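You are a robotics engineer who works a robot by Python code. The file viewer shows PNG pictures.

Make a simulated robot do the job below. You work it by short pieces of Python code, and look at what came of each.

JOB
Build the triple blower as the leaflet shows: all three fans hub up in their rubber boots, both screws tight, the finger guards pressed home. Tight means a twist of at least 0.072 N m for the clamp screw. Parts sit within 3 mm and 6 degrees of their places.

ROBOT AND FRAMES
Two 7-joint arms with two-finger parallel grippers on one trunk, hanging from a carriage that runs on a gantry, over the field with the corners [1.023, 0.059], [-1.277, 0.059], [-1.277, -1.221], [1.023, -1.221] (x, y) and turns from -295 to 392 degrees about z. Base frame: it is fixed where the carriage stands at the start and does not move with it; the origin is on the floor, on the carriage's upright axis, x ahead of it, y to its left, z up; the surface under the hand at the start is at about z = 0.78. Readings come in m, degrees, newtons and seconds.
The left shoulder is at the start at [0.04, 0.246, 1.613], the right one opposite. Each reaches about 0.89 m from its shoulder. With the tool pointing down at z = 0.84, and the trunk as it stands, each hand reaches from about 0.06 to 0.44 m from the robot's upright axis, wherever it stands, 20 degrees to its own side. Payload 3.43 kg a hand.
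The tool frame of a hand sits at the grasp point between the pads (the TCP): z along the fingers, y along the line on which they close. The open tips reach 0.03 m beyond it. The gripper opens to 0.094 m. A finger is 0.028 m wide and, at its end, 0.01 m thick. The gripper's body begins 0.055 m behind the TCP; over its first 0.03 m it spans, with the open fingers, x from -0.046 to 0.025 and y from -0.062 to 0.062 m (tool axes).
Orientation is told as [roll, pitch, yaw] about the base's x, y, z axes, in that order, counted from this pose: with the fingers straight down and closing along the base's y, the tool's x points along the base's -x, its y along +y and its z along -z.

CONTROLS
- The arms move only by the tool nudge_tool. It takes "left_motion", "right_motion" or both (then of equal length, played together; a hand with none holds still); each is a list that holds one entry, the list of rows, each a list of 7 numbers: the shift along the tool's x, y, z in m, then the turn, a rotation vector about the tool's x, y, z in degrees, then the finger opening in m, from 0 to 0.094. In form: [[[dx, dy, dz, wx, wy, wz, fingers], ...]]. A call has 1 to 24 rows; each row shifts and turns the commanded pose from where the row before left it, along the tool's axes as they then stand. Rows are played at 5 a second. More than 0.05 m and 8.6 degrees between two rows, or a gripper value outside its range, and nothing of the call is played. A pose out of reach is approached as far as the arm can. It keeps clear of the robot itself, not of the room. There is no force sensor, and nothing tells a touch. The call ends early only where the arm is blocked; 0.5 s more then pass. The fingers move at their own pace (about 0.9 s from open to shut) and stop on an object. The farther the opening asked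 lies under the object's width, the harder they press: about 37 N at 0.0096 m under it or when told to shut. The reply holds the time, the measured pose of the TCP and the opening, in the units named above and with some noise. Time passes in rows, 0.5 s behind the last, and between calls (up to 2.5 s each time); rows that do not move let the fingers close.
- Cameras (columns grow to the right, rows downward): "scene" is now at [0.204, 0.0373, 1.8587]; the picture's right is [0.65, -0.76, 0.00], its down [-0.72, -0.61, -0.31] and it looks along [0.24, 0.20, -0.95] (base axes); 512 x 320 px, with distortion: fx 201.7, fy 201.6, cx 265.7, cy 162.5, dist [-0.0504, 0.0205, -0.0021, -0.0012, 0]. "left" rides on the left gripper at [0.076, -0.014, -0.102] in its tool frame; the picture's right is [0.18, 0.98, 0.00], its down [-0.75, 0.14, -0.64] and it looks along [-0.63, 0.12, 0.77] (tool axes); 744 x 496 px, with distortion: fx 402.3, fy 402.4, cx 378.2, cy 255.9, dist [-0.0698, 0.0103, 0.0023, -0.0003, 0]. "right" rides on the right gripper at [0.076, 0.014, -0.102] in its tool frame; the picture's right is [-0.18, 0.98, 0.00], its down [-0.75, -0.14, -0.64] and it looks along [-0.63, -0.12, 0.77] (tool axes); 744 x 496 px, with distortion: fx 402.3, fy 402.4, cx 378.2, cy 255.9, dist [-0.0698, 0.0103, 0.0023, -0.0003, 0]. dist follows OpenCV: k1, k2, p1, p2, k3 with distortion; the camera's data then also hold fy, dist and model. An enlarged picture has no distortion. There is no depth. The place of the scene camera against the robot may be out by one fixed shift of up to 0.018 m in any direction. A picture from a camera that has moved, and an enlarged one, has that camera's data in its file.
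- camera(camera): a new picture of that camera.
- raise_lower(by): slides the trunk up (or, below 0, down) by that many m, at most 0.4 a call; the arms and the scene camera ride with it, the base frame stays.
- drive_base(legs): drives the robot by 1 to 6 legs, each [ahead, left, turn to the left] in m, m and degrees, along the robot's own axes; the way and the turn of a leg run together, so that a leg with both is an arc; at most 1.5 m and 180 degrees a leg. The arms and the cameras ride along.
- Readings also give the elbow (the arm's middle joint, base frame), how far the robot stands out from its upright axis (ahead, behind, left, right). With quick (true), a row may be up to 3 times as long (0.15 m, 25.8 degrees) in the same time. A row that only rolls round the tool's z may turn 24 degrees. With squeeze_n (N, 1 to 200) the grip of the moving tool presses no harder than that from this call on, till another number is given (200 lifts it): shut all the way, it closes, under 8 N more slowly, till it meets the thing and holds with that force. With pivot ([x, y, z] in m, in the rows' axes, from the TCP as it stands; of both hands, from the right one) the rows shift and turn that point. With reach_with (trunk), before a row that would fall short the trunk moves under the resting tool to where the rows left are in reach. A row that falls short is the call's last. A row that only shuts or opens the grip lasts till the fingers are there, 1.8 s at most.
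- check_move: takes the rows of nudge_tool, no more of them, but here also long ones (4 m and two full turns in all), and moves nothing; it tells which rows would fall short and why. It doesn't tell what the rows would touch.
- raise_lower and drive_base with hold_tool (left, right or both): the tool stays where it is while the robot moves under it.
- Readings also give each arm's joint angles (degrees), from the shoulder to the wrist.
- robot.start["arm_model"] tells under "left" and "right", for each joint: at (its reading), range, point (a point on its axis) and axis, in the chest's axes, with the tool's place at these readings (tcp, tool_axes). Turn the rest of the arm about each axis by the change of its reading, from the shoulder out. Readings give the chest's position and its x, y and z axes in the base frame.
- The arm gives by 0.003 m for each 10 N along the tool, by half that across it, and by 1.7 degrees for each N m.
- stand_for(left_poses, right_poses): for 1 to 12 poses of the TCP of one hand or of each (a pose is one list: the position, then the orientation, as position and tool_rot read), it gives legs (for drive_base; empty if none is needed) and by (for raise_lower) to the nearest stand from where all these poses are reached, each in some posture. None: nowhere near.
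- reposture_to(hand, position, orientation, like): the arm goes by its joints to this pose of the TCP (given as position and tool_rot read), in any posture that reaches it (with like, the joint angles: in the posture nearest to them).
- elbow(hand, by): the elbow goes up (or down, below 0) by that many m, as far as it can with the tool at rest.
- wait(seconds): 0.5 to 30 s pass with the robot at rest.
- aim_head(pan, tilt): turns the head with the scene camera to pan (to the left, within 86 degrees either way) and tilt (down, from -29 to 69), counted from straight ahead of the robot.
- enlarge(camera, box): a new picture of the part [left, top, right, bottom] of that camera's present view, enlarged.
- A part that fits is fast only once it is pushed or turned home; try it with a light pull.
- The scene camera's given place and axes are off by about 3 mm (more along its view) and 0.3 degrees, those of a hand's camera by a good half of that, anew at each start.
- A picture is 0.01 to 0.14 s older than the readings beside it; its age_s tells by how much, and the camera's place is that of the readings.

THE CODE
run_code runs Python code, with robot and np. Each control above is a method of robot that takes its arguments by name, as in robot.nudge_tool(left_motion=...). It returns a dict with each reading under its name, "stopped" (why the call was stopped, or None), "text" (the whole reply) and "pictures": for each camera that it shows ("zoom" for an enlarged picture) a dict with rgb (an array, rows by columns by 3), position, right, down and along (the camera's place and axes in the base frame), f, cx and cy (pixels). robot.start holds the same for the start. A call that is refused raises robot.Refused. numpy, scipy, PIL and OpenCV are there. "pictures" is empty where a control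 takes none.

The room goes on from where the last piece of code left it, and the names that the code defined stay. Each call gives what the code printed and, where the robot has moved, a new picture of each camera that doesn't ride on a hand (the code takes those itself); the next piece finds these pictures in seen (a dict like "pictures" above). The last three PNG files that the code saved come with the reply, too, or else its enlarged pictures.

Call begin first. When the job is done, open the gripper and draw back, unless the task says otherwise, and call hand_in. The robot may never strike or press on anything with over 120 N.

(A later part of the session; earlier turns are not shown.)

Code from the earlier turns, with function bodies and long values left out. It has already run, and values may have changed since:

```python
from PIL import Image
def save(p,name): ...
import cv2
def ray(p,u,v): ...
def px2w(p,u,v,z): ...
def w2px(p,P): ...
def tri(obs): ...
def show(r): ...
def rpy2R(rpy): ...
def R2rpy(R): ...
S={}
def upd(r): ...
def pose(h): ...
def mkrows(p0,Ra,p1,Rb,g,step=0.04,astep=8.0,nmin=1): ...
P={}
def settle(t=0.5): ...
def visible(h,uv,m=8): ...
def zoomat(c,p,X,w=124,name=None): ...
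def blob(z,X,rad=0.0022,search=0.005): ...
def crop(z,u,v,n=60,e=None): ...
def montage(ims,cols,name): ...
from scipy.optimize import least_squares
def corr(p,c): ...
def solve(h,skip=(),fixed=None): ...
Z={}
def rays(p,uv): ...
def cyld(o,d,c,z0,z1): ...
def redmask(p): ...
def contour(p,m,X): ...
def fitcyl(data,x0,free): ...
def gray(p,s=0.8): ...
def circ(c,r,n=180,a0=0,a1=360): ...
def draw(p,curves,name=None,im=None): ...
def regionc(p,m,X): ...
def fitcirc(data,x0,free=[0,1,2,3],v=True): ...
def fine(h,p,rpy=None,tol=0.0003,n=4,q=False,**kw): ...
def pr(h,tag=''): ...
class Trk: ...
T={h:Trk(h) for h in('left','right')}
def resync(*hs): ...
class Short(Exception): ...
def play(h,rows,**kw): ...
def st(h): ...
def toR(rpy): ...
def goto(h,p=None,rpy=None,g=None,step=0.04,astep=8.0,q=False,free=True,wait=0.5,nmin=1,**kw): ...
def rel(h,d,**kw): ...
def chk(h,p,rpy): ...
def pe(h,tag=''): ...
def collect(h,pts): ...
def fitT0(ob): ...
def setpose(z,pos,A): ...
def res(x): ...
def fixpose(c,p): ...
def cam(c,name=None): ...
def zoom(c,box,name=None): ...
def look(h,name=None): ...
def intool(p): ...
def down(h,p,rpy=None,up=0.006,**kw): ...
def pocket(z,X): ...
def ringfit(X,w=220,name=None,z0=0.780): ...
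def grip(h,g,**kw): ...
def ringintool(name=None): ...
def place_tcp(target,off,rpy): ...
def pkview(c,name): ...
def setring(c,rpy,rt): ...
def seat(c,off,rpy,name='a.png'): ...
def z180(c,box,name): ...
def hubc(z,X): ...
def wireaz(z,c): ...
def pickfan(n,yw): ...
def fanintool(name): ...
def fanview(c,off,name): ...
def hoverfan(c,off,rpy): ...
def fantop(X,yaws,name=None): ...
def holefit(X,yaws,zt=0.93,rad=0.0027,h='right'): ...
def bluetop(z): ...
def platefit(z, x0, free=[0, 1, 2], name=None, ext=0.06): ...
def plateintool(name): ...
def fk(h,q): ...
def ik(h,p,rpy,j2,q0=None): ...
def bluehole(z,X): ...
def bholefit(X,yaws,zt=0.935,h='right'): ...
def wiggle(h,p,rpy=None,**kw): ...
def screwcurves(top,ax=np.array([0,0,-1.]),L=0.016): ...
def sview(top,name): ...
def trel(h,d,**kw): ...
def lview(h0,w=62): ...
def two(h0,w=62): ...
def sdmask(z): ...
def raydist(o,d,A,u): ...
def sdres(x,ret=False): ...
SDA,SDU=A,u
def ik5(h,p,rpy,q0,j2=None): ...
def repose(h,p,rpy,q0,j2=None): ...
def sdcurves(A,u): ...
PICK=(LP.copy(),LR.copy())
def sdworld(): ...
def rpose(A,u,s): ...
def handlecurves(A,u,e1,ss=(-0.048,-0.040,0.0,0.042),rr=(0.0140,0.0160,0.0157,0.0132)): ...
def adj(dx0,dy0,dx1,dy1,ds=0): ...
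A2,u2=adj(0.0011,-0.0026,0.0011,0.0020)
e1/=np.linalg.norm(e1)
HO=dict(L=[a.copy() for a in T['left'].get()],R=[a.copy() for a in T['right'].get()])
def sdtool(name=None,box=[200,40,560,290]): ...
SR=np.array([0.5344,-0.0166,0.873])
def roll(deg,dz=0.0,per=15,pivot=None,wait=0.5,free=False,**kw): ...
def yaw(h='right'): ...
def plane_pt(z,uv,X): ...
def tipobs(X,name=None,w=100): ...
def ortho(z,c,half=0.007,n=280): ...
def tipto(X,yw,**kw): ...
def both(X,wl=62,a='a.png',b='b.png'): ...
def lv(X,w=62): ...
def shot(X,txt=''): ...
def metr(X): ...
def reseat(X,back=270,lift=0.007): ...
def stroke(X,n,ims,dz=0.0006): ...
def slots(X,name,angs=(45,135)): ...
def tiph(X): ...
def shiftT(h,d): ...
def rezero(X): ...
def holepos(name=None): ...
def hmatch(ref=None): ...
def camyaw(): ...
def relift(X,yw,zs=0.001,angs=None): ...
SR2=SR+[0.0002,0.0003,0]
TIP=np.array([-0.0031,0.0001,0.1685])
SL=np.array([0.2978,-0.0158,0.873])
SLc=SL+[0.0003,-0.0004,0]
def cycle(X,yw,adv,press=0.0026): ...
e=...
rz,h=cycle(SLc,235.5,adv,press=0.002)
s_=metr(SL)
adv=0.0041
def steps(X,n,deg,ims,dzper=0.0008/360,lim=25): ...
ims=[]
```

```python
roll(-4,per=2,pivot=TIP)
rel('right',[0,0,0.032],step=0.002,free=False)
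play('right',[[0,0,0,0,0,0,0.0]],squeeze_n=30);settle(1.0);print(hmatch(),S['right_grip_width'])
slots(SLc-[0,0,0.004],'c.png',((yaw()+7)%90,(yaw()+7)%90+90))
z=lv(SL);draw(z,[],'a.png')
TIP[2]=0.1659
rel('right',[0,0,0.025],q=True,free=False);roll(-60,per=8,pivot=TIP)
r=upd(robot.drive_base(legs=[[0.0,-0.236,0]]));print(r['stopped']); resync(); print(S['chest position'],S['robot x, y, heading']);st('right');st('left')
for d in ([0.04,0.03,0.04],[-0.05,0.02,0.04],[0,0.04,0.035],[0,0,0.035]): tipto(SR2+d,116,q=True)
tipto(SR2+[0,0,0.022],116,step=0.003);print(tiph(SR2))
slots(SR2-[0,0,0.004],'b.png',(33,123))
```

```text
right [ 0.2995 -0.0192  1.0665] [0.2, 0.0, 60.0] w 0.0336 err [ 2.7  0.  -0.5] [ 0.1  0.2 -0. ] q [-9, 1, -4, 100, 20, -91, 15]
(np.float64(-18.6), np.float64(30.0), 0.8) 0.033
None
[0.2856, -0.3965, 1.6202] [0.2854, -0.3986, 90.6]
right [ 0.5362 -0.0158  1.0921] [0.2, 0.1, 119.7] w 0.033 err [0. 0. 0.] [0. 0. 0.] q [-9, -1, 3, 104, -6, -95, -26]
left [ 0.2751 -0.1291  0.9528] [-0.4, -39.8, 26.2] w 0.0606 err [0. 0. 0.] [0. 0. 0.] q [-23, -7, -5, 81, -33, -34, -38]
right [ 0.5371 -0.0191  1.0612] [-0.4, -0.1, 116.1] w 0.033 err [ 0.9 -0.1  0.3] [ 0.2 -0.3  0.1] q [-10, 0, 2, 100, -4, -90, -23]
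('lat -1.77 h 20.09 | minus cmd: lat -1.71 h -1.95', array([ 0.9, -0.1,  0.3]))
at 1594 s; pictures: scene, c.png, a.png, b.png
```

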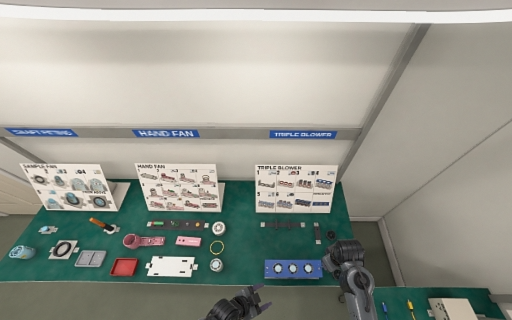

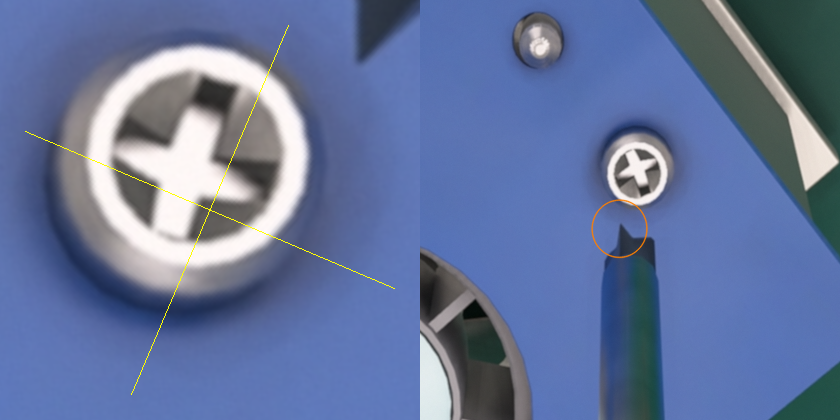

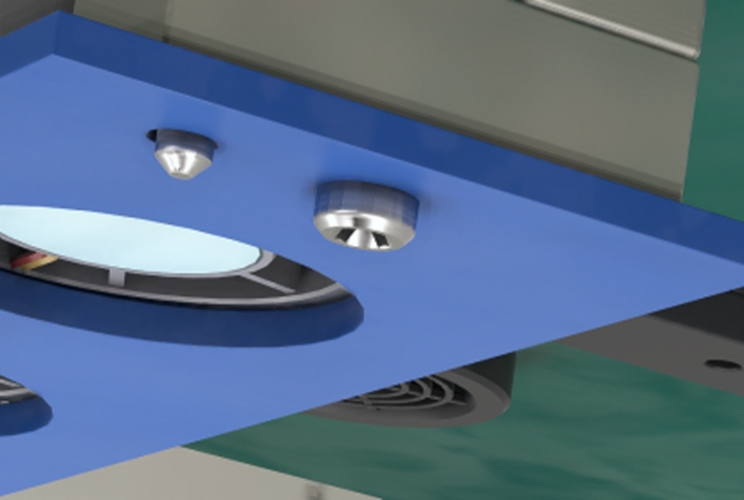

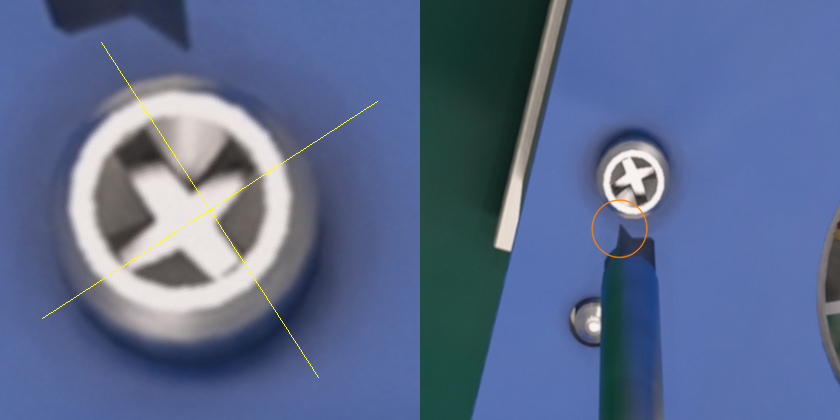

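```python
TIP=np.array([-0.0035,0.0003,0.1659])
tipto(SR2+[-0.0003,0,0.008],118.5,step=0.003,q=True);tipto(SR2+[-0.0003,0,0.0015],118.5,step=0.0012)
zr,zl=both(SR2-[0,0,0.004])
```

```text
right [ 0.5349 -0.0214  1.0401] [-0.3, -0.1, 118.1] w 0.033 err [-1.2 -1.9 -0.3] [ 0.2 -0.2 -0.3] q [-10, 0, 2, 96, -5, -87, -24]
at 1598 s; pictures: scene, a.png, b.png
```

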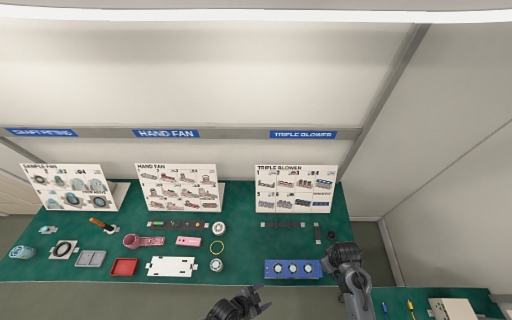

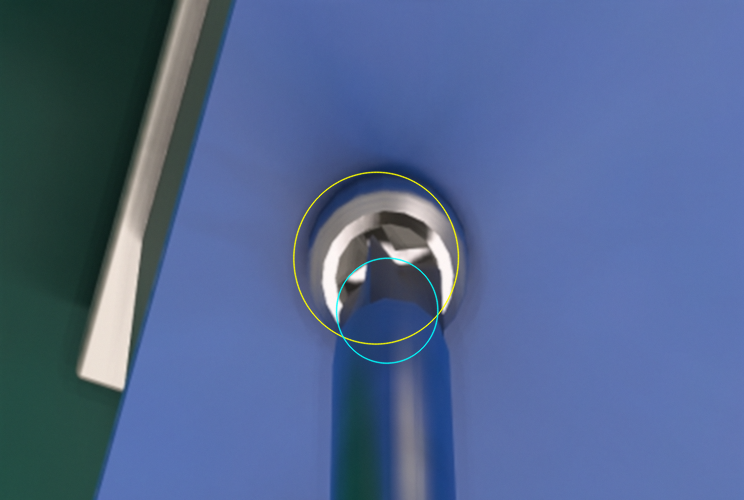

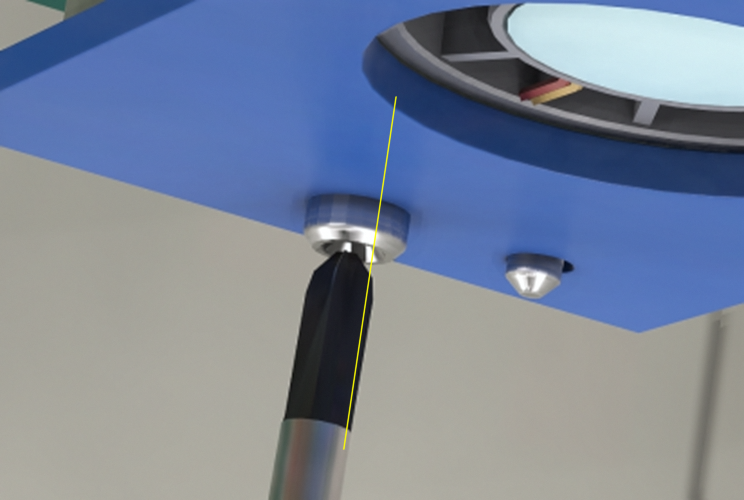

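```python
rel('right',[-0.0003,0.0006,-0.0056],step=0.0008,free=False);print(metr(SR))
play('right',[[0,0,0,0,0,0,0.0]],squeeze_n=6);settle(1.0)
z0,a0=holepos();print('lag0',camyaw())
def edgeyaw():
    # direction of the plate's end and long edges seen from the hand camera, with the commanded pose
    z=zoom('right',[250,0,500,166]);a=cv2.GaussianBlur(np.asarray(z['rgb']).astype(float),(0,0),1.0)
    m=((a[...,2]-a[...,1]>22)).astype('uint8');cs,_=cv2.findContours(m,cv2.RETR_LIST,cv2.CHAIN_APPROX_NONE)
    c=np.vstack([k[:,0] for k in cs if len(k)>200]).astype(float);c=c[(c[:,0]>3)&(c[:,0]<740)&(c[:,1]>3)&(c[:,1]<m.shape[0]-4)]
    o,d=rays(z,c);q=o[:2]+d[:,:2]*((0.8655-o[2])/d[:,2])[:,None]
    k=(np.abs(q[:,1]-0.0195)<0.003)&(q[:,0]<0.542)&(q[:,0]>0.46)&(np.abs(q[:,0]-0.528)>0.012)
    s=least_squares(lambda x:(q[k,1]-x[0]-x[1]*(q[k,0]-0.5))*1000,[0.0195,0],loss='cauchy',f_scale=0.1,x_scale=0.001);return round(float(-np.degrees(s.x[1])),2),int(k.sum())
print(edgeyaw())
ims=[]
for i in range(7):
    roll(3,per=1.5,pivot=TIP);m=hmatch()
    print(round(yaw(),1),[float(x) for x in m],S['right_grip_width'],'lag',camyaw(),'img lag',edgeyaw(),metr(SR));ims.append(shot(SR,round(yaw())))
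    if m[0]<-14: break
montage(ims[-3:],3,'m.png')
```

```text
right [ 0.5369 -0.0185  1.0355] [0.0, 0.1, 118.5] w 0.033 err [1.1 0.4 0.7] [-0.1 -0.   0.1] q [-9, 0, 2, 95, -6, -86, -24]
(148.9, 387.4)
lag0 0.21
(0.53, 85)
115.4 [0.5, 0.1, 0.99] 0.0335 lag 0.02 img lag (0.34, 123) (150.2, 390.0)
112.4 [-3.8, 8.2, 0.96] 0.0333 lag 0.19 img lag (0.56, 177) (149.8, 390.3)
109.4 [-8.8, 19.1, 0.86] 0.0335 lag 0.16 img lag (0.48, 209) (150.9, 390.6)
106.4 [-17.2, 25.0, 0.71] 0.034 lag 0.39 img lag (0.81, 224) (150.8, 389.9)
at 1607 s; pictures: scene, m.png
```

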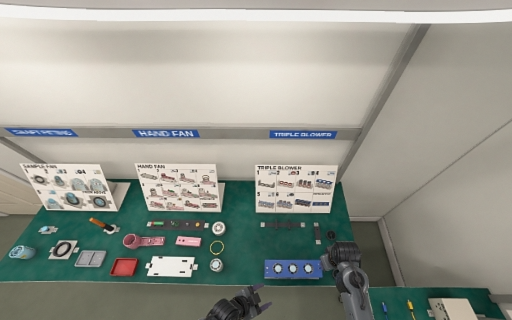

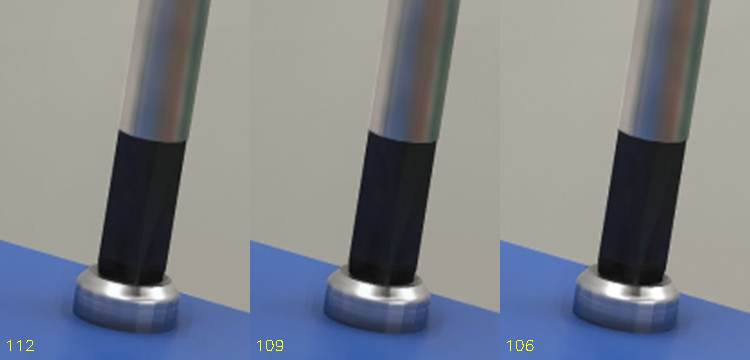

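```python
roll(-4,per=2,pivot=TIP)
rel('right',[0,0,0.03],step=0.002,free=False)
play('right',[[0,0,0,0,0,0,0.0]],squeeze_n=35);settle(1.0);print(hmatch(),S['right_grip_width'])
slots(SR2-[0,0,0.004],'c.png',(25,115));sdtool('b.png')
goto('right',[0.50,0.0,1.11],[0,0,110],q=True);goto('right',[0.44,-0.02,1.125],[0,0,110])
goto('left',[0.17,-0.07,1.03],[0,-30,45],q=True);chk('left',[0.075,0.01,1.13],[0,-15,85]);goto('left',[0.075,0.01,1.13],[0,-15,85])
r=upd(robot.drive_base(legs=[[0.072,-0.443,0]]));print(r['stopped']); resync(); print(S['chest position'],S['robot x, y, heading']);st('right');st('left')
```

```text
right [ 0.5361 -0.0199  1.0651] [0.0, -0.1, 110.4] w 0.034 err [ 0.8 -0.8  0.3] [ 0.1  0.  -0. ] q [-10, 0, 2, 101, -2, -91, -20]
(np.float64(-17.7), np.float64(22.1), 0.7) 0.0331
right [ 0.4418 -0.0193  1.1261] [0.0, -0.1, 109.8] w 0.0331 err [1.6 0.6 0.9] [ 0.1 -0.  -0.2] q [-7, 2, -15, 108, 1, -100, -6]
every row is in reach
left [0.0733 0.0085 1.1328] [0.1, -15.1, 85.1] w 0.0606 err [-1.  -0.3  1.4] [-0.1 -0.  -0.1] q [-12, 2, -7, 112, 5, -85, -3]
None
[0.7242, -0.3227, 1.6218] [0.7259, -0.3233, 90.4]
right [0.8799 0.0538 1.1243] [0.0, -0.1, 109.8] w 0.0331 err [0. 0. 0.] [0. 0. 0.] q [-7, 2, -15, 108, 1, -100, -6]
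left [0.5116 0.0829 1.1321] [0.1, -15.1, 85.1] w 0.0606 err [0. 0. 0.] [0. 0. 0.] q [-12, 2, -7, 112, 5, -85, -3]
at 1624 s; pictures: scene, c.png, b.png
```

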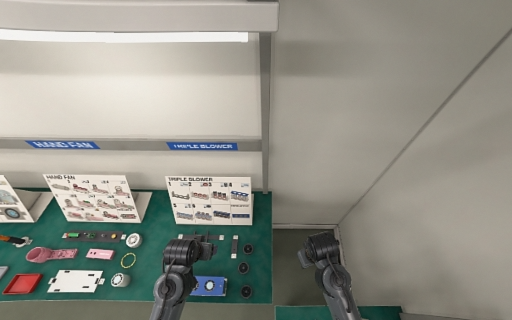

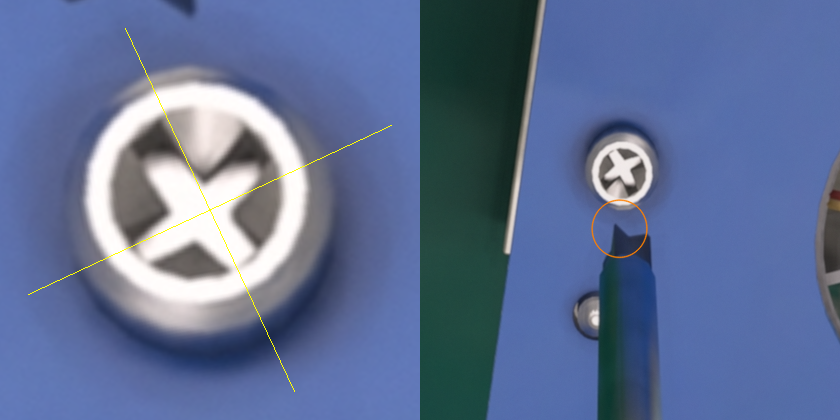

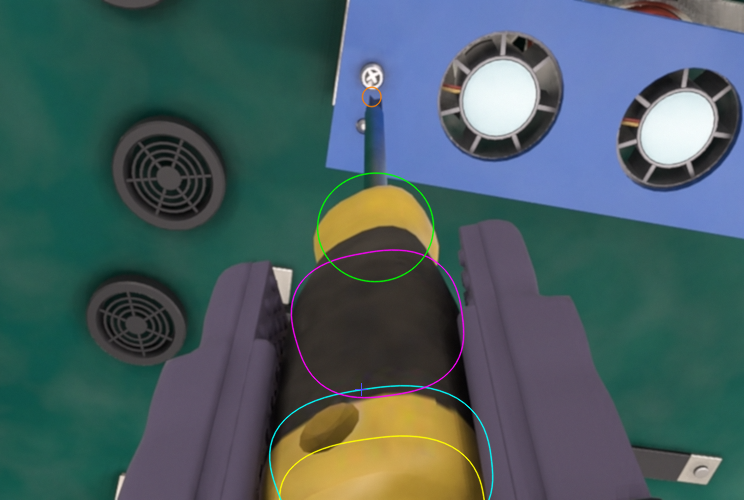

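```python
r=upd(robot.raise_lower(by=-0.038));resync()
At=np.array([-0.0003,0,0.0122]);uz=np.array([-0.0035,0.0001,0.164])-At;uz/=np.linalg.norm(uz)
ex=np.array([np.cos(np.radians(-12.5)),np.sin(np.radians(-12.5)),0]);ex-=uz*(ex@uz);ex/=np.linalg.norm(ex)
Rt=np.stack([e1,np.cross(u2,e1),u2],1)@np.stack([ex,np.cross(uz,ex),uz],1).T
pt_=A2-Rt@At;print(pt_,HO['R'][0],HO['L'][0])
goto('right',[0.80,0.03,1.07],[0,-50,115]);goto('right',pt_+[0.04,-0.04,0.01],Rt,q=True);goto('right',pt_,Rt,step=0.01);rel('right',[0,0,-0.003],q=True);rel('right',[0,0,0.003])
goto('left',[0.60,0.09,1.11],[0,-5,105],q=True);goto('left',HO['L'][0]+[0,0,0.065],HO['L'][1])
goto('left',HO['L'][0]+[0,0,0.035],step=0.008)
p=look('left');draw(p,sdcurves(A2,u2),'a.png');p=look('right','b.png')
```

```text
[0.6885 0.0569 1.0226] [0.6939 0.0486 1.0224] [0.6602 0.0995 1.0407]
right [0.8007 0.0309 1.0701] [0.1, -50.0, 115.0] w 0.0331 err [0.4 0.4 0. ] [-0.   0.   0.1] q [-31, 6, -20, 112, 0, -32, -7]
right [0.6878 0.0577 1.0216] [40.7, -84.4, 82.5] w 0.0331 err [-0.6  0.6 -0.7] [-0.   0.1  0.1] q [-16, 0, -27, 72, -7, 26, -8]
right [0.6879 0.0546 1.021 ] [40.4, -84.4, 82.8] w 0.0331 err [-0.3 -1.9 -1.1] [ 0.   0.1 -0. ] q [-16, 0, -27, 72, -7, 26, -8]
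left [0.6611 0.0985 1.1069] [0.0, -0.2, 122.2] w 0.0606 err [ 0.6 -0.6  0.7] [-0.1  0.   0.1] q [8, 1, -34, 96, 24, -103, 43]
left [0.6612 0.0989 1.0763] [0.0, -0.2, 122.2] w 0.0606 err [ 0.8 -0.5  0.4] [-0.   0.1  0.1] q [7, 0, -33, 92, 24, -98, 41]
at 1639 s; pictures: scene, a.png, b.png
```

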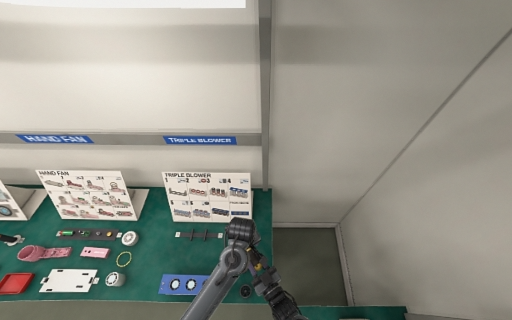

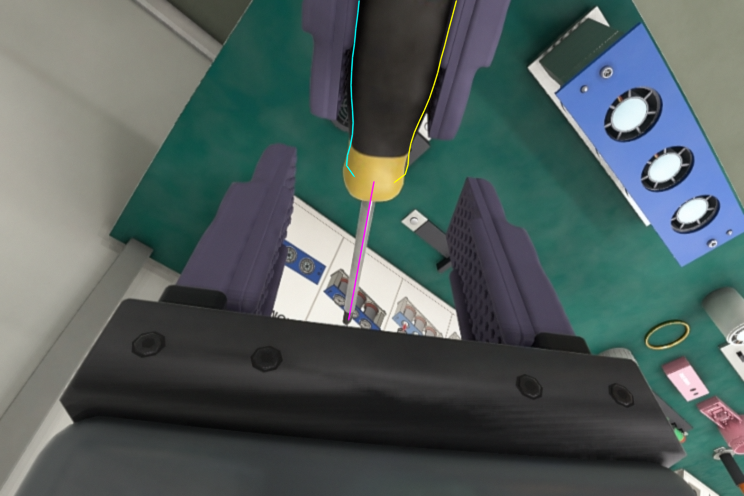

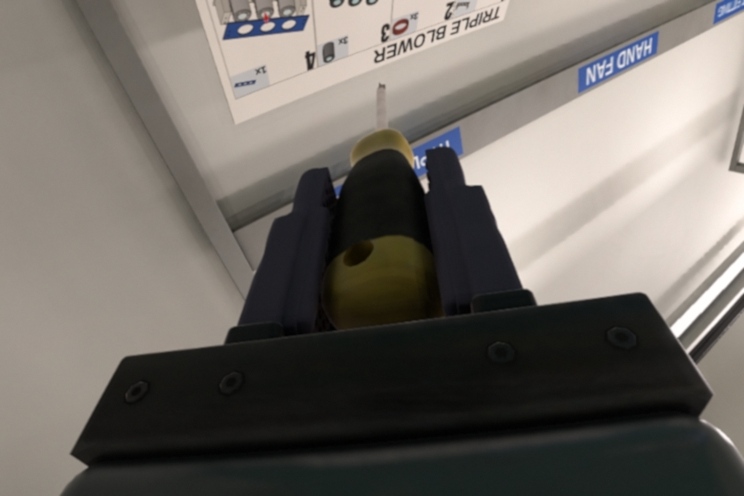

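```python
goto('left',HO['L'][0]+u2*0.003,step=0.005)
p=look('left');draw(p,sdcurves(*sdworld()),'a.png');z=zoom('right',[240,50,520,240],'b.png')
```

```text
left [0.6572 0.1021 1.0406] [0.0, -0.2, 122.2] w 0.0606 err [-1.   0.   0.1] [-0.   0.   0.1] q [6, -2, -30, 86, 23, -92, 39]
at 1642 s; pictures: scene, a.png, b.png
```

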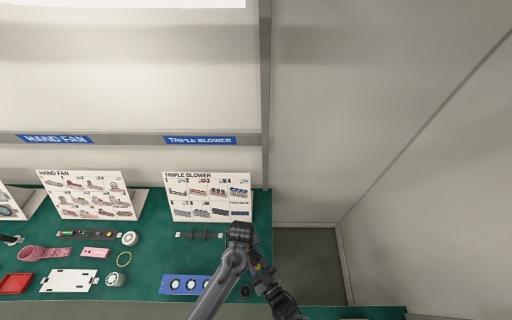

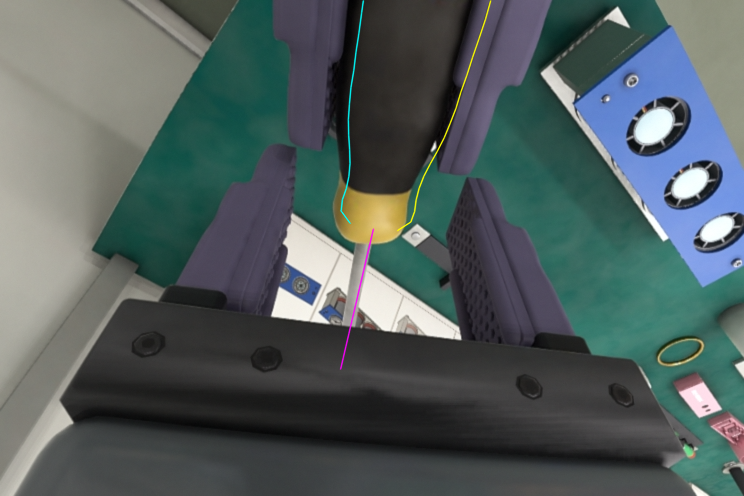

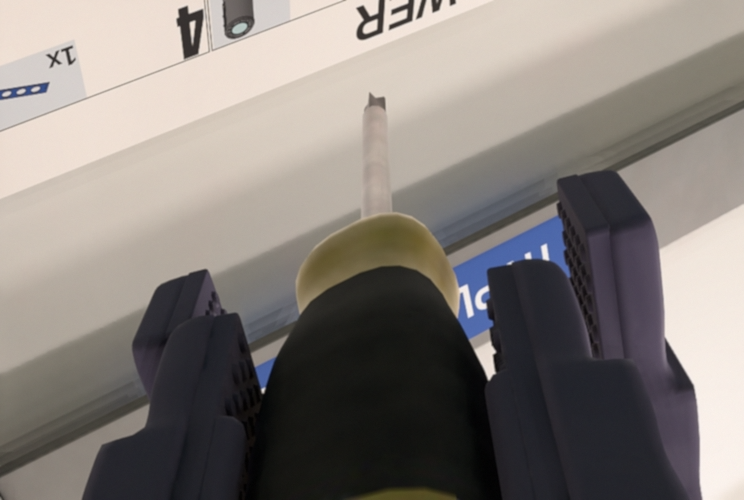

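```python
trel('left',[0,-0.0018,0],free=False)
grip('left',0.0,squeeze_n=6);grip('left',0.0,squeeze_n=35)
grip('right',0.07)
trel('right',[0,0,-0.11],step=0.015)
p=look('left');draw(p,sdcurves(*sdworld()),'a.png')
z=zoom('right',[280,35,490,195]);A,u=sdworld();draw(z,handlecurves(A,u,e1),'b.png');
```

```text
left [0.657  0.1026 1.0406] [0.0, -0.2, 122.2] w 0.0606 err [-2.7 -0.4  0.1] [-0.   0.   0.1] q [6, -2, -30, 85, 23, -92, 39]
left [0.6573 0.1024 1.0405] [0.0, -0.2, 122.2] w 0.0274 err [-2.4 -0.6 -0. ] [-0.   0.   0.1] q [6, -2, -30, 85, 23, -92, 39]
left [0.6573 0.1024 1.0404] [0.0, -0.2, 122.2] w 0.0264 err [-2.4 -0.6 -0.1] [-0.   0.   0.1] q [6, -2, -30, 85, 23, -92, 39]
right [0.6882 0.0567 1.0212] [40.1, -84.4, 83.5] w 0.0704 err [-0.   0.2 -0.9] [0.  0.  0.4] q [-16, 0, -27, 72, -8, 26, -7]
right [ 0.7475 -0.035   1.0304] [39.9, -84.5, 83.5] w 0.0704 err [-0.9  0.1  0.1] [0.1 0.  0.2] q [-30, 8, -25, 85, -8, 30, -7]
at 1653 s; pictures: scene, a.png, b.png
```

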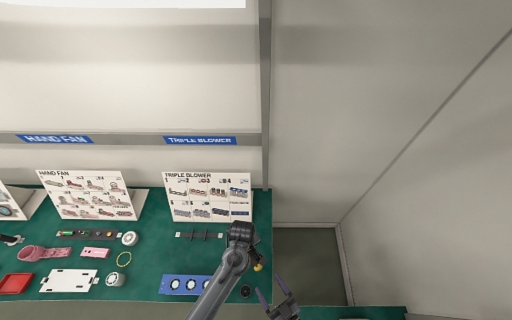

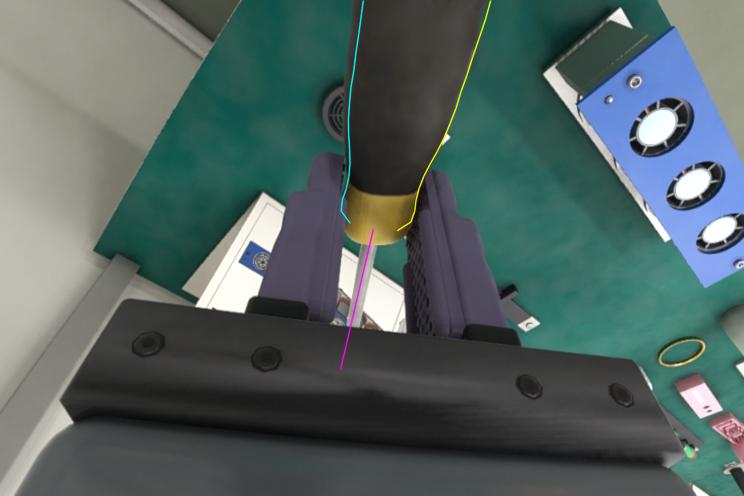

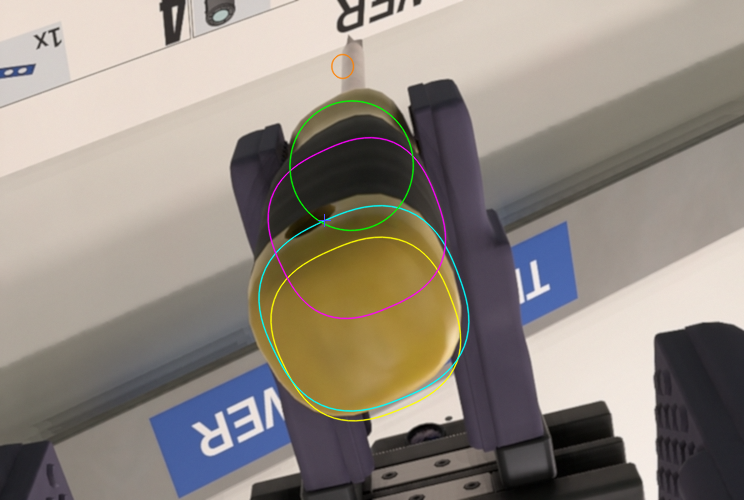

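```python
goto('right',[0.83,-0.03,1.07],[0,-70,115],q=True);goto('right',[0.93,0.04,1.11],[0,-30,105])
r=upd(robot.raise_lower(by=-0.07));resync()
tg=PICK[0]+[-0.003,0,0]
goto('left',[0.68,0.08,0.95],[0,0,110],q=True);goto('left',tg+[0,0,0.08],PICK[1]);goto('left',tg+[0,0,0.03],step=0.01,q=True);goto('left',tg+[0,0,0.006],step=0.004)
p=look('left','a.png')
goto('left',tg+[0,0,-0.0003],step=0.001,free=False)
p=look('left');draw(p,sdcurves(SDA+[-0.003,0,0],SDU),'b.png');
```

```text
right [0.9298 0.0401 1.1101] [0.0, -29.9, 104.8] w 0.0704 err [-0.2  0.1  0.1] [-0.1 -0.  -0.2] q [-26, 10, -2, 123, -27, -64, 22]
left [0.7167 0.0371 0.8936] [0.0, -0.1, 93.8] w 0.0264 err [-0.8 -1.1 -0.3] [ 0.2 -0.2  0. ] q [1, -4, -37, 77, 14, -80, 27]
left [0.7182 0.0395 0.8194] [0.0, -0.1, 93.8] w 0.0264 err [ 0.   0.3 -0.6] [ 0.1 -0.1  0. ] q [5, -9, -33, 57, 11, -66, 27]
left [0.7168 0.0404 0.8133] [0.0, -0.1, 93.8] w 0.0264 err [-1.3  1.4 -0.5] [ 0.1 -0.1  0. ] q [6, -9, -32, 55, 11, -64, 27]
at 1668 s; pictures: scene, a.png, b.png
```

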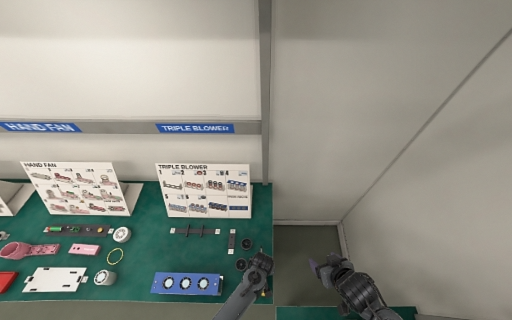

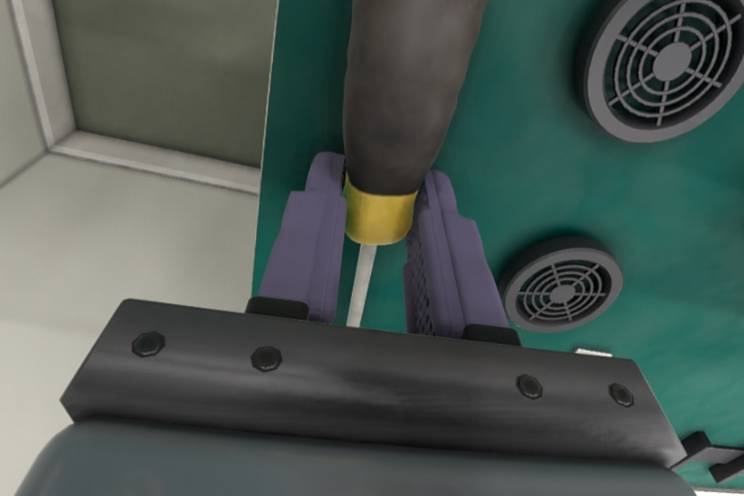

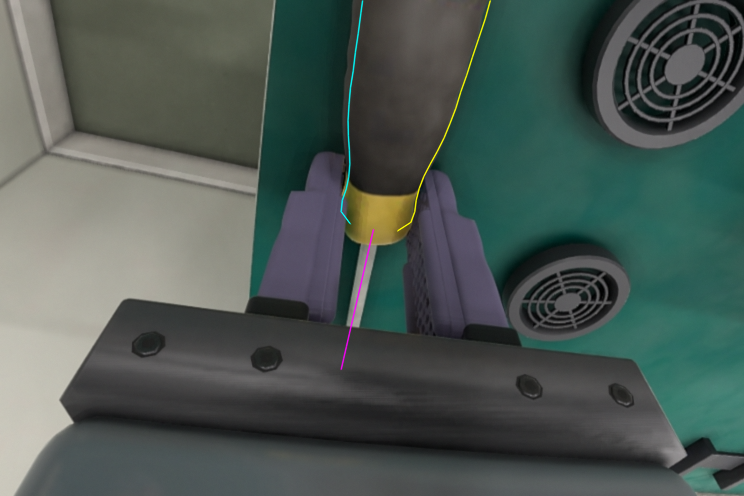

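```python
grip('left',0.033);settle(1.0);p1=look('left');i1=p1['rgb'][:330,200:560]
grip('left',0.046);settle(2.0);p2=look('left');i2=p2['rgb'][:330,200:560]
montage([i1,i2],2,'m.png')
rel('left',[0,0,0.03],step=0.005,q=True);rel('left',[0,0,0.1],step=0.02);settle(2.0)
p=look('left');draw(p,sdcurves(SDA,SDU),'a.png');
```

```text
left [0.7168 0.0404 0.8133] [0.0, -0.1, 93.8] w 0.0325 err [-1.3  1.4 -0.5] [ 0.1 -0.1  0. ] q [6, -9, -32, 55, 11, -64, 27]
left [0.7168 0.0404 0.8133] [0.0, -0.1, 93.8] w 0.0458 err [-1.3  1.4 -0.5] [ 0.1 -0.1  0. ] q [6, -9, -32, 55, 11, -64, 27]
left [0.7181 0.0404 0.9433] [0.0, -0.1, 93.8] w 0.0458 err [ 0.1  1.  -0.3] [ 0.1 -0.1  0. ] q [2, -2, -40, 86, 16, -88, 27]
at 1681 s; pictures: scene, m.png, a.png
```

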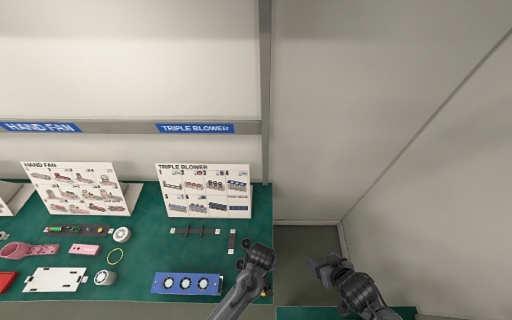

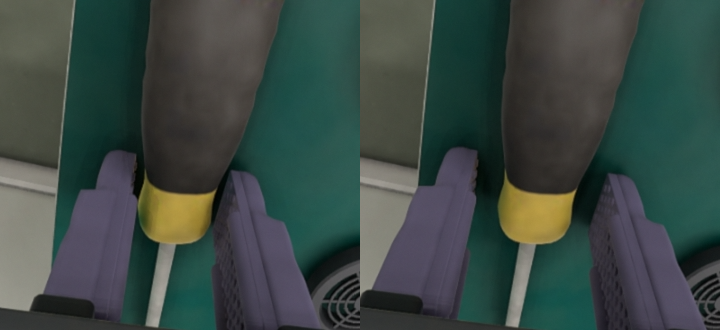

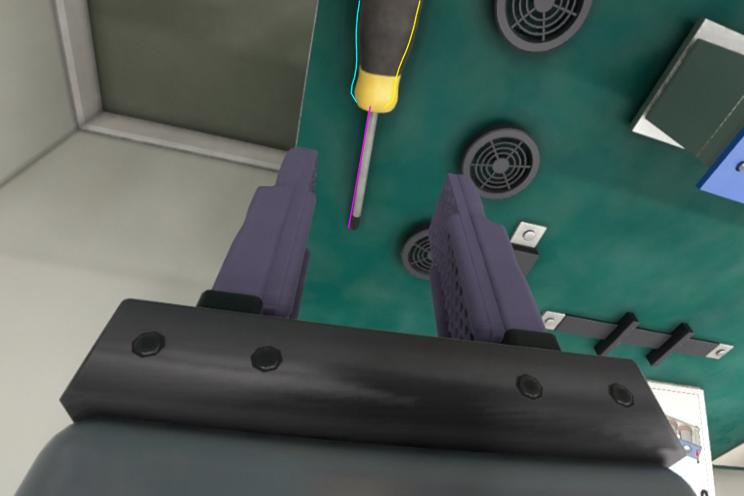

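```python
goto('left',[0.56,0.03,1.03],[0,-15,75],g=0.094)
r=upd(robot.drive_base(legs=[[0.0,0.46,0]]));print(r['stopped'])
r=upd(robot.raise_lower(by=-0.03));resync(); print(S['chest position'],S['robot x, y, heading']);st('right');st('left')
goto('right',[0.56,0.06,0.96],[0,-10,90],g=0.094,q=True);goto('right',[0.635,0.07,0.93],[0,0,90]);goto('right',[0.635,0.13,0.92],[0,0,90],q=True);wiggle('right',[0.635,0.06,0.92],[0,0,90]);P['g1']=look('right','a.png')
```

```text
left [0.5608 0.0305 1.0295] [0.0, -15.0, 75.3] w 0.0939 err [ 0.7  0.4 -0.5] [ 0.  -0.   0.3] q [-19, 5, -15, 119, 2, -85, -2]
None
[0.2739, -0.3263, 1.4834] [0.275, -0.324, 90.2]
right [0.4785 0.038  1.0091] [0.0, -30.0, 104.9] w 0.0704 err [0. 0. 0.] [0. 0. 0.] q [-26, 11, -2, 123, -26, -64, 22]
left [0.1088 0.027  0.9986] [0.0, -15.0, 75.3] w 0.0939 err [0. 0. 0.] [0. 0. 0.] q [-19, 5, -15, 119, 3, -84, -2]
right [0.6375 0.0681 0.9299] [0.1, -0.4, 89.9] w 0.0941 err [ 1.6 -1.  -0.1] [0.3 0.1 0.1] q [0, -1, 28, 92, -44, -91, 16]
right [0.6344 0.0597 0.9194] [0.0, 0.0, 90.1] w 0.0941 err [-0.5 -0.3 -0.5] [-0. -0.  0.] q [-2, -1, 27, 92, -43, -90, 16]
at 1698 s; pictures: scene, a.png
```

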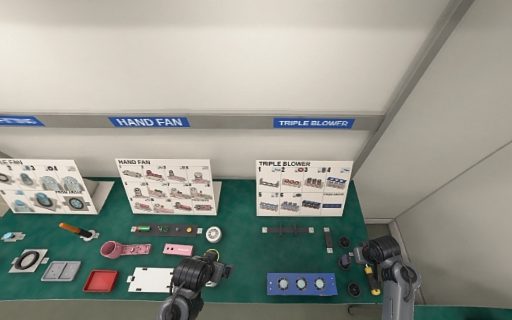

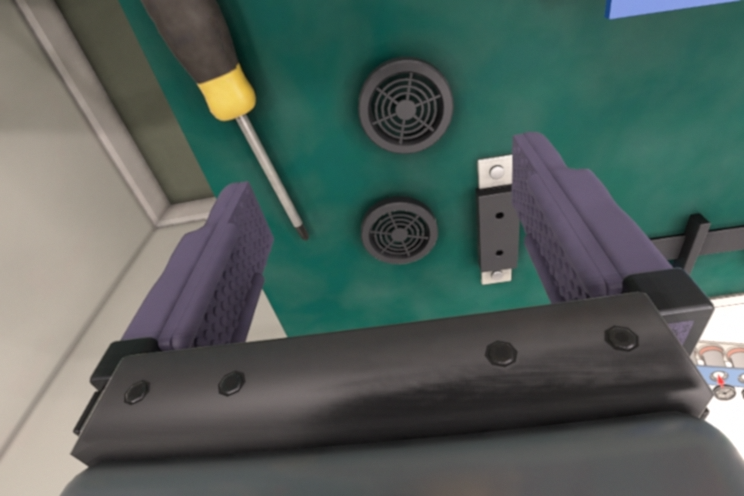

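```python
goto('right',[0.635,0.06,0.90],[0,-25,90],q=True);goto('right',[0.635,0.05,0.86],[0,-45,90]);p=look('right','a.png');Z['gs']=zoomat('right',p,[0.637,0.157,0.787],150,'b.png');print(p['position'])
```

```text
right [0.636  0.0496 0.8603] [0.3, -45.2, 90.1] w 0.0941 err [ 0.9 -0.4  0.3] [0.2 0.2 0.3] q [-24, 6, 15, 89, -18, -20, 7]
[ 0.6231 -0.0765  0.8774]
at 1701 s; pictures: scene, a.png, b.png
```

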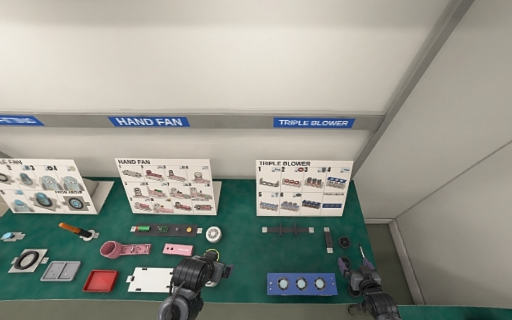

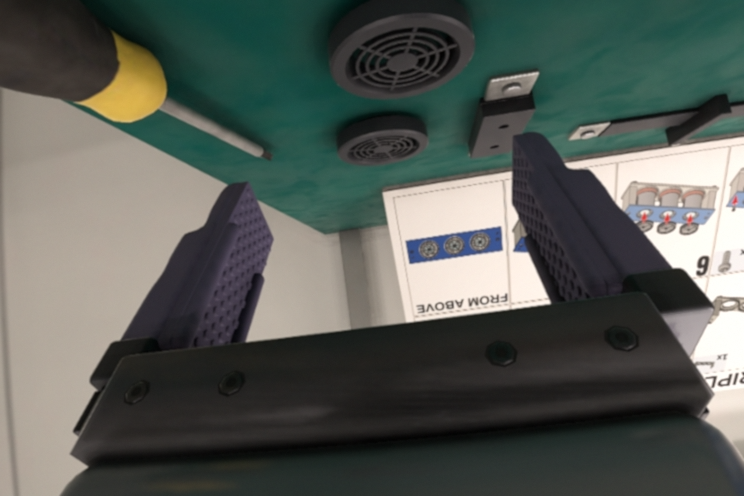

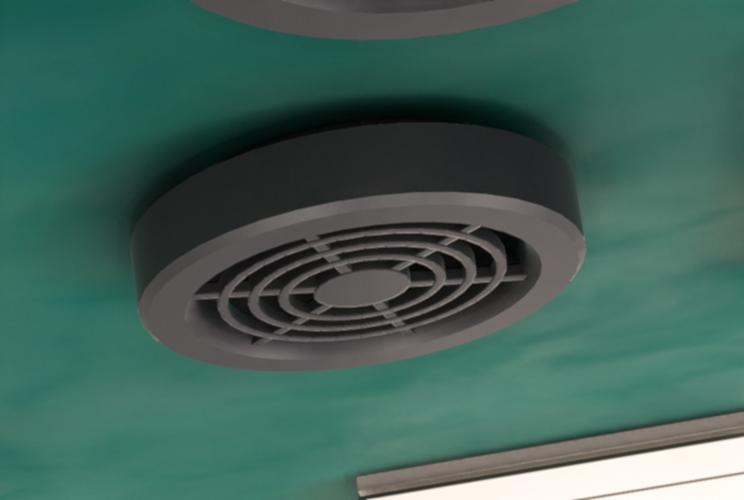

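```python
def guardmask(z):
    a=cv2.GaussianBlur(np.asarray(z['rgb']).astype(float),(0,0),1.0);return cv2.morphologyEx(((a[...,1]-a[...,0])/(a.sum(2)+20)<0.06).astype('uint8'),cv2.MORPH_OPEN,np.ones((3,3)))
def spokes(z,c):
    t=np.arange(360);acc=np.zeros(360);g=gray(z,0.8).astype('float32')
    for r in np.linspace(0.0065,0.0175,23):
        uv=w2px(z,np.c_[c[0]+r*np.cos(np.radians(t)),c[1]+r*np.sin(np.radians(t)),np.full(360,c[2])]).astype('float32')
        acc+=cv2.remap(g,uv[None,:,0],uv[None,:,1],cv2.INTER_LINEAR)[0]
    f=acc.reshape(6,60).sum(0);f=f+np.roll(f,1)+np.roll(f,-1);return int(np.argmax(f))
goto('right',[0.635,0.08,0.90],[0,-20,90],q=True);goto('right',[0.635,0.12,0.90],[0,0,90],q=True)
GU={1:[0.637,0.157],2:[0.631,0.063],3:[0.637,-0.03]};ims=[]
for n in (1,2,3):
    zs=[];X=np.array(list(GU[n])+[0.79])
    for yw in (130,20):
        goto('right',[X[0],X[1],0.915],[0,0,yw],q=True);goto('right',[X[0],X[1],0.905],q=True,step=0.003)
        p=look('right');zs.append(zoomat('right',p,X,220))
    c=fitcyl([(z,contour(z,guardmask(z),X)) for z in zs],[X[0],X[1],0.028,0.783,0.791],[0,1,2,4])
    sp=[spokes(z,[c[0],c[1],0.7895]) for z in zs];print(n,sp);GU[n]=(c,sp)
    ims+=[cv2.resize(draw(z,[circ([c[0],c[1],c[4]],c[2]),circ([c[0],c[1],c[3]],c[2]),np.array([[c[0],c[1],0.7895],[c[0]+0.02*np.cos(np.radians(a)),c[1]+0.02*np.sin(np.radians(a)),0.7895]])]),None,fx=0.55,fy=0.55,interpolation=cv2.INTER_AREA) for z,a in zip(zs,sp)]
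montage(ims,2,'m.png');st('right')
```

```text
[0.6385 0.1562 0.0272 0.783  0.7919] rms 0.107
1 [41, 41]
[0.6214 0.0678 0.0271 0.783  0.7927] rms 0.135
2 [15, 13]
[ 0.6408 -0.0326  0.0273  0.783   0.7921] rms 0.206
3 [56, 58]
right [ 0.6378 -0.0299  0.9046] [-0.2, 0.0, 20.2] w 0.0941 err [ 0.7  0.1 -0.4] [-0.2 -0.1  0.2] q [-17, -8, 26, 105, -9, -86, 52]
at 1734 s; pictures: scene, m.png
```

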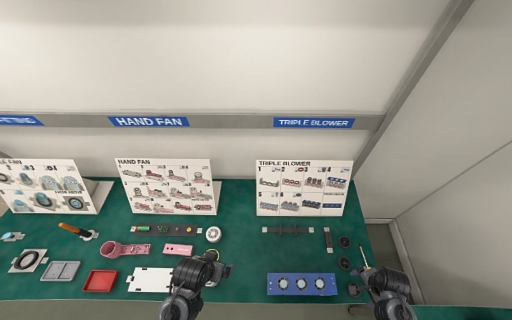

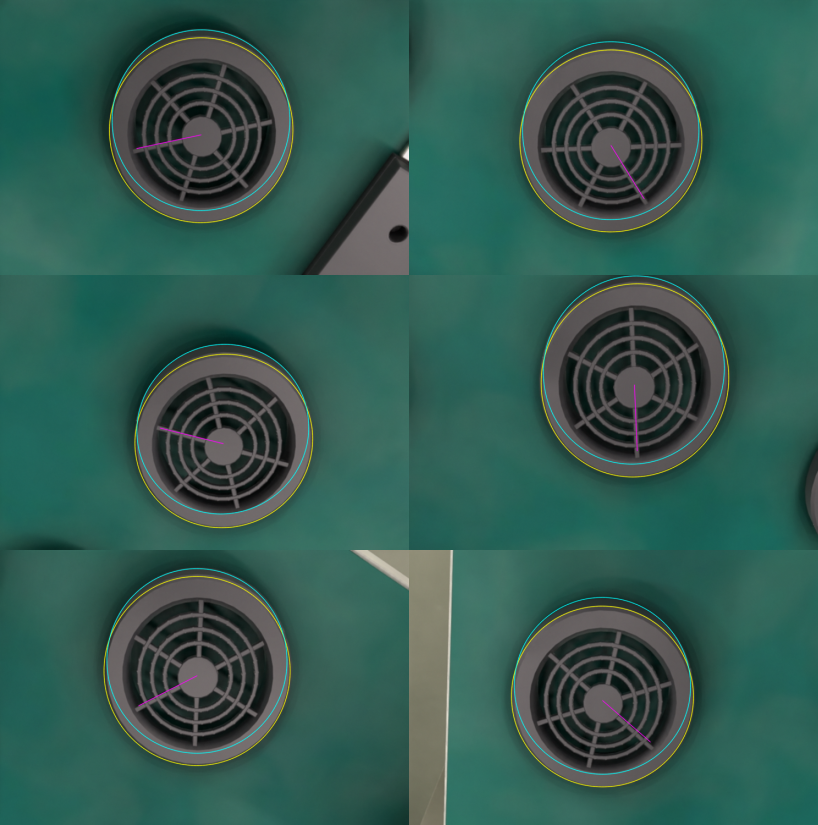

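```python
def pickguard(n,yw):
    c=GU[n][0]
    goto('right',[c[0],c[1],0.90],[0,0,yw],g=0.072,q=True)
    wiggle('right',[c[0],c[1],0.835]);p=look('right');z=zoomat('right',p,[c[0],c[1],0.79],240)
    c2=fitcyl([(z,contour(z,guardmask(z),[c[0],c[1],0.79]))],[c[0],c[1],0.0272,0.783,0.792],[0,1,2])
    goto('right',[c2[0],c2[1],0.8152],step=0.002)
    grip('right',0.0,squeeze_n=6);grip('right',0.0,squeeze_n=35)
    rel('right',[0,0,0.015],step=0.005,q=True)
    gt=guardintool('a.png')
    goto('right',[c2[0],c2[1],0.94],step=0.02);return gt
def guardintool(name):
    p=intool(look('right'));z=intool(zoomat('right',p,[0,0,0.028],260))
    m=guardmask(z);cs,_=cv2.findContours(m,cv2.RETR_LIST,cv2.CHAIN_APPROX_NONE);c=np.vstack([k[:,0] for k in cs if len(k)>150]).astype(float)
    o,d=rays(z,c);dd=cyld(o,d,np.zeros(2),0.023,0.032);q=o+d*((0.025-o[2])/d[:,2])[:,None]
    c=c[(np.abs(dd-0.0272)<0.003)&(np.abs(q[:,1])<0.021)]
    x=fitcyl([(z,c)],[0,0,.0272,0.023,0.032],[0,1,3,4])
    draw(z,[circ([x[0],x[1],x[3]],0.0272),circ([x[0],x[1],x[4]],0.0272)],name);return x
gt=pickguard(3,-3)
chk('left',[0.24,-0.13,0.95],[0,-40,26])
```

```text
right [ 0.6407 -0.0318  0.8345] [0.0, 0.1, -2.8] w 0.072 err [-0.2  0.7 -0.4] [-0.   0.1  0.2] q [-14, -7, 25, 91, 0, -75, 67]
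[ 0.6421 -0.0329  0.0273  0.783   0.792 ] rms 0.102
right [ 0.6429 -0.0326  0.8139] [0.0, 0.1, -2.8] w 0.072 err [ 0.8  0.3 -1.2] [-0.   0.1  0.1] q [-13, -6, 26, 86, 0, -72, 67]
right [ 0.6427 -0.0327  0.8138] [0.0, 0.1, -2.8] w 0.0544 err [ 0.6  0.2 -1.3] [-0.   0.1  0.1] q [-13, -6, 26, 86, 0, -72, 67]
right [ 0.6427 -0.0327  0.8138] [0.0, 0.1, -2.8] w 0.0537 err [ 0.6  0.2 -1.3] [-0.   0.1  0.1] q [-13, -6, 26, 86, 0, -72, 67]
[ 0.0017 -0.0001  0.0272  0.0211  0.0284] rms 0.051
right [ 0.6413 -0.0325  0.9403] [0.0, 0.1, -2.8] w 0.0537 err [-0.7  0.5  0.2] [-0.1  0.1  0.1] q [-17, -8, 25, 111, 1, -92, 66]
every row is in reach
at 1752 s; pictures: scene, a.png
```

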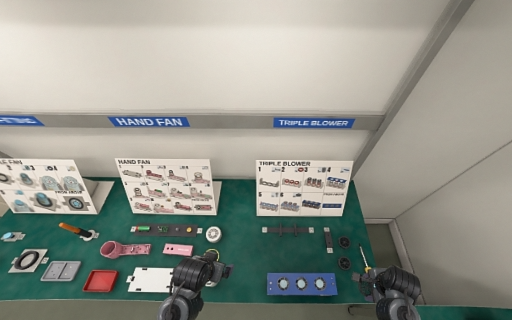

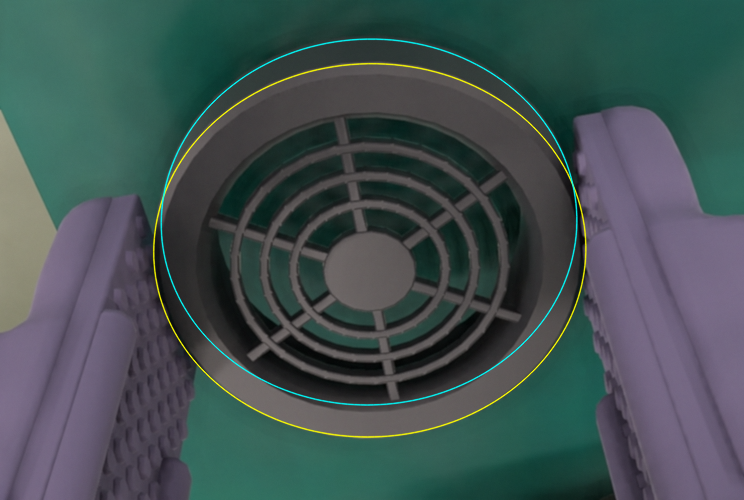

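```python
goto('left',[0.17,-0.07,0.99],[0,-30,45],q=True);goto('left',[0.24,-0.13,0.95],[0,-40,26])
offg=np.array([0.001,-0.0001,0.033])
HC=np.array([0.4863,-0.0161,0.8655])
goto('right',[0.54,-0.016,0.94],[0,0,0],q=True);goto('right',place_tcp(HC+[0,0,0.035],offg,[0,0,0]),q=True);goto('right',place_tcp(HC+[0,0,0.022],offg,[0,0,0]),step=0.003)
def gview(HC,a='a.png',b='b.png'):
    pc,Rc=T['right'].get();g=pc+Rc@offg
    p=look('right');zr=zoomat('right',p,HC+[0,0,0.005],300);draw(zr,[circ(HC,0.023),circ(g+[0,0,0.004],0.0272),HC+np.array([[-0.06,0.036,0],[0.06,0.036,0]]),HC+np.array([[-0.06,-0.036,0],[0.06,-0.036,0]])],a)
    p=look('left');zl=zoomat('left',p,HC+[0,0,0.008],124);Image.fromarray(np.asarray(zl['rgb']).astype('uint8')[::-1,::-1]).save(b);return zr,zl
zr,zl=gview(HC)
```

```text
left [ 0.2398 -0.1295  0.9517] [-0.3, -40.2, 26.1] w 0.0939 err [-0.2  0.4  0.8] [-0.  -0.1 -0.1] q [-43, -2, -7, 117, -42, -45, -24]
right [ 0.4864 -0.0151  0.92  ] [-0.2, 0.2, 0.0] w 0.0537 err [-0.9  0.8 -0.5] [-0.2  0.2 -0. ] q [-20, 2, -8, 108, 9, -88, 90]
at 1760 s; pictures: scene, a.png, b.png
```

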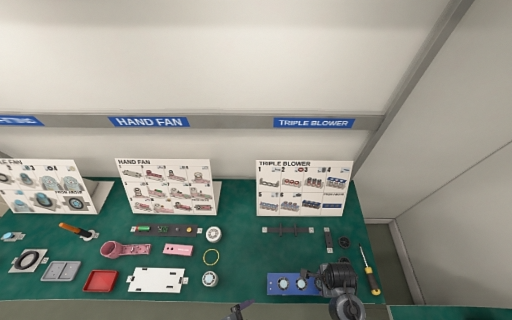

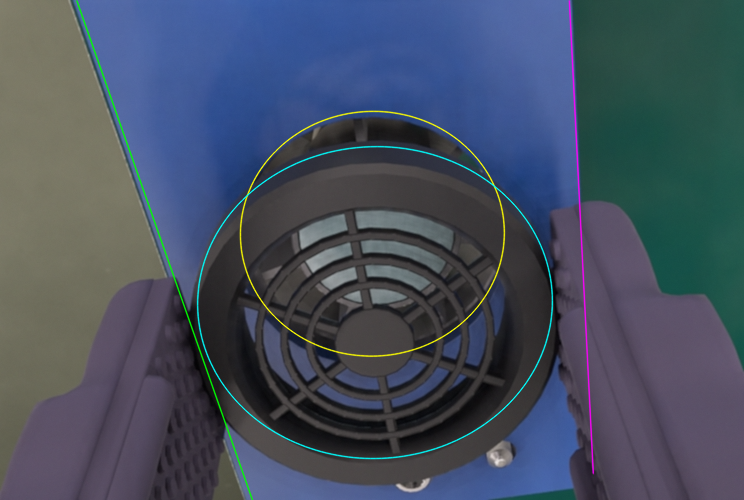

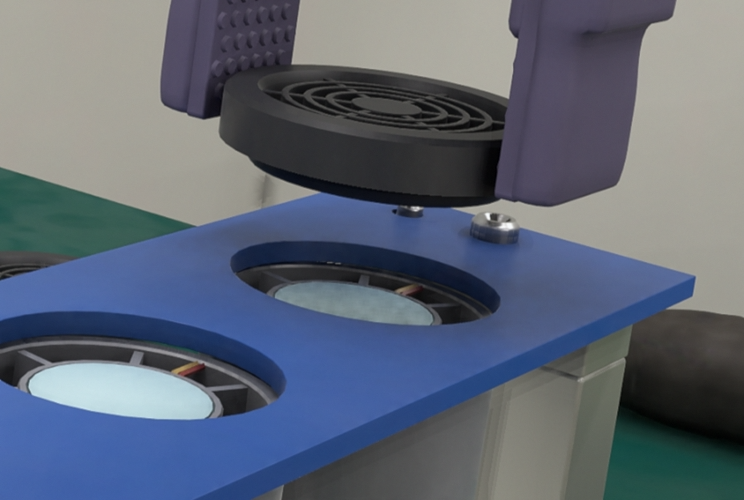

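```python
HC=np.array([0.4865,-0.0161,0.867])
goto('right',place_tcp(HC+[0,0,0.003],offg,[0,0,0]),step=0.002)
zr,zl=gview(HC)
```

```text
right [ 0.4877 -0.0163  0.9037] [-0.2, 0.2, 0.0] w 0.0537 err [ 0.2 -0.3  0.6] [-0.2  0.2 -0. ] q [-20, 2, -7, 105, 9, -85, 89]
at 1762 s; pictures: scene, a.png, b.png
```

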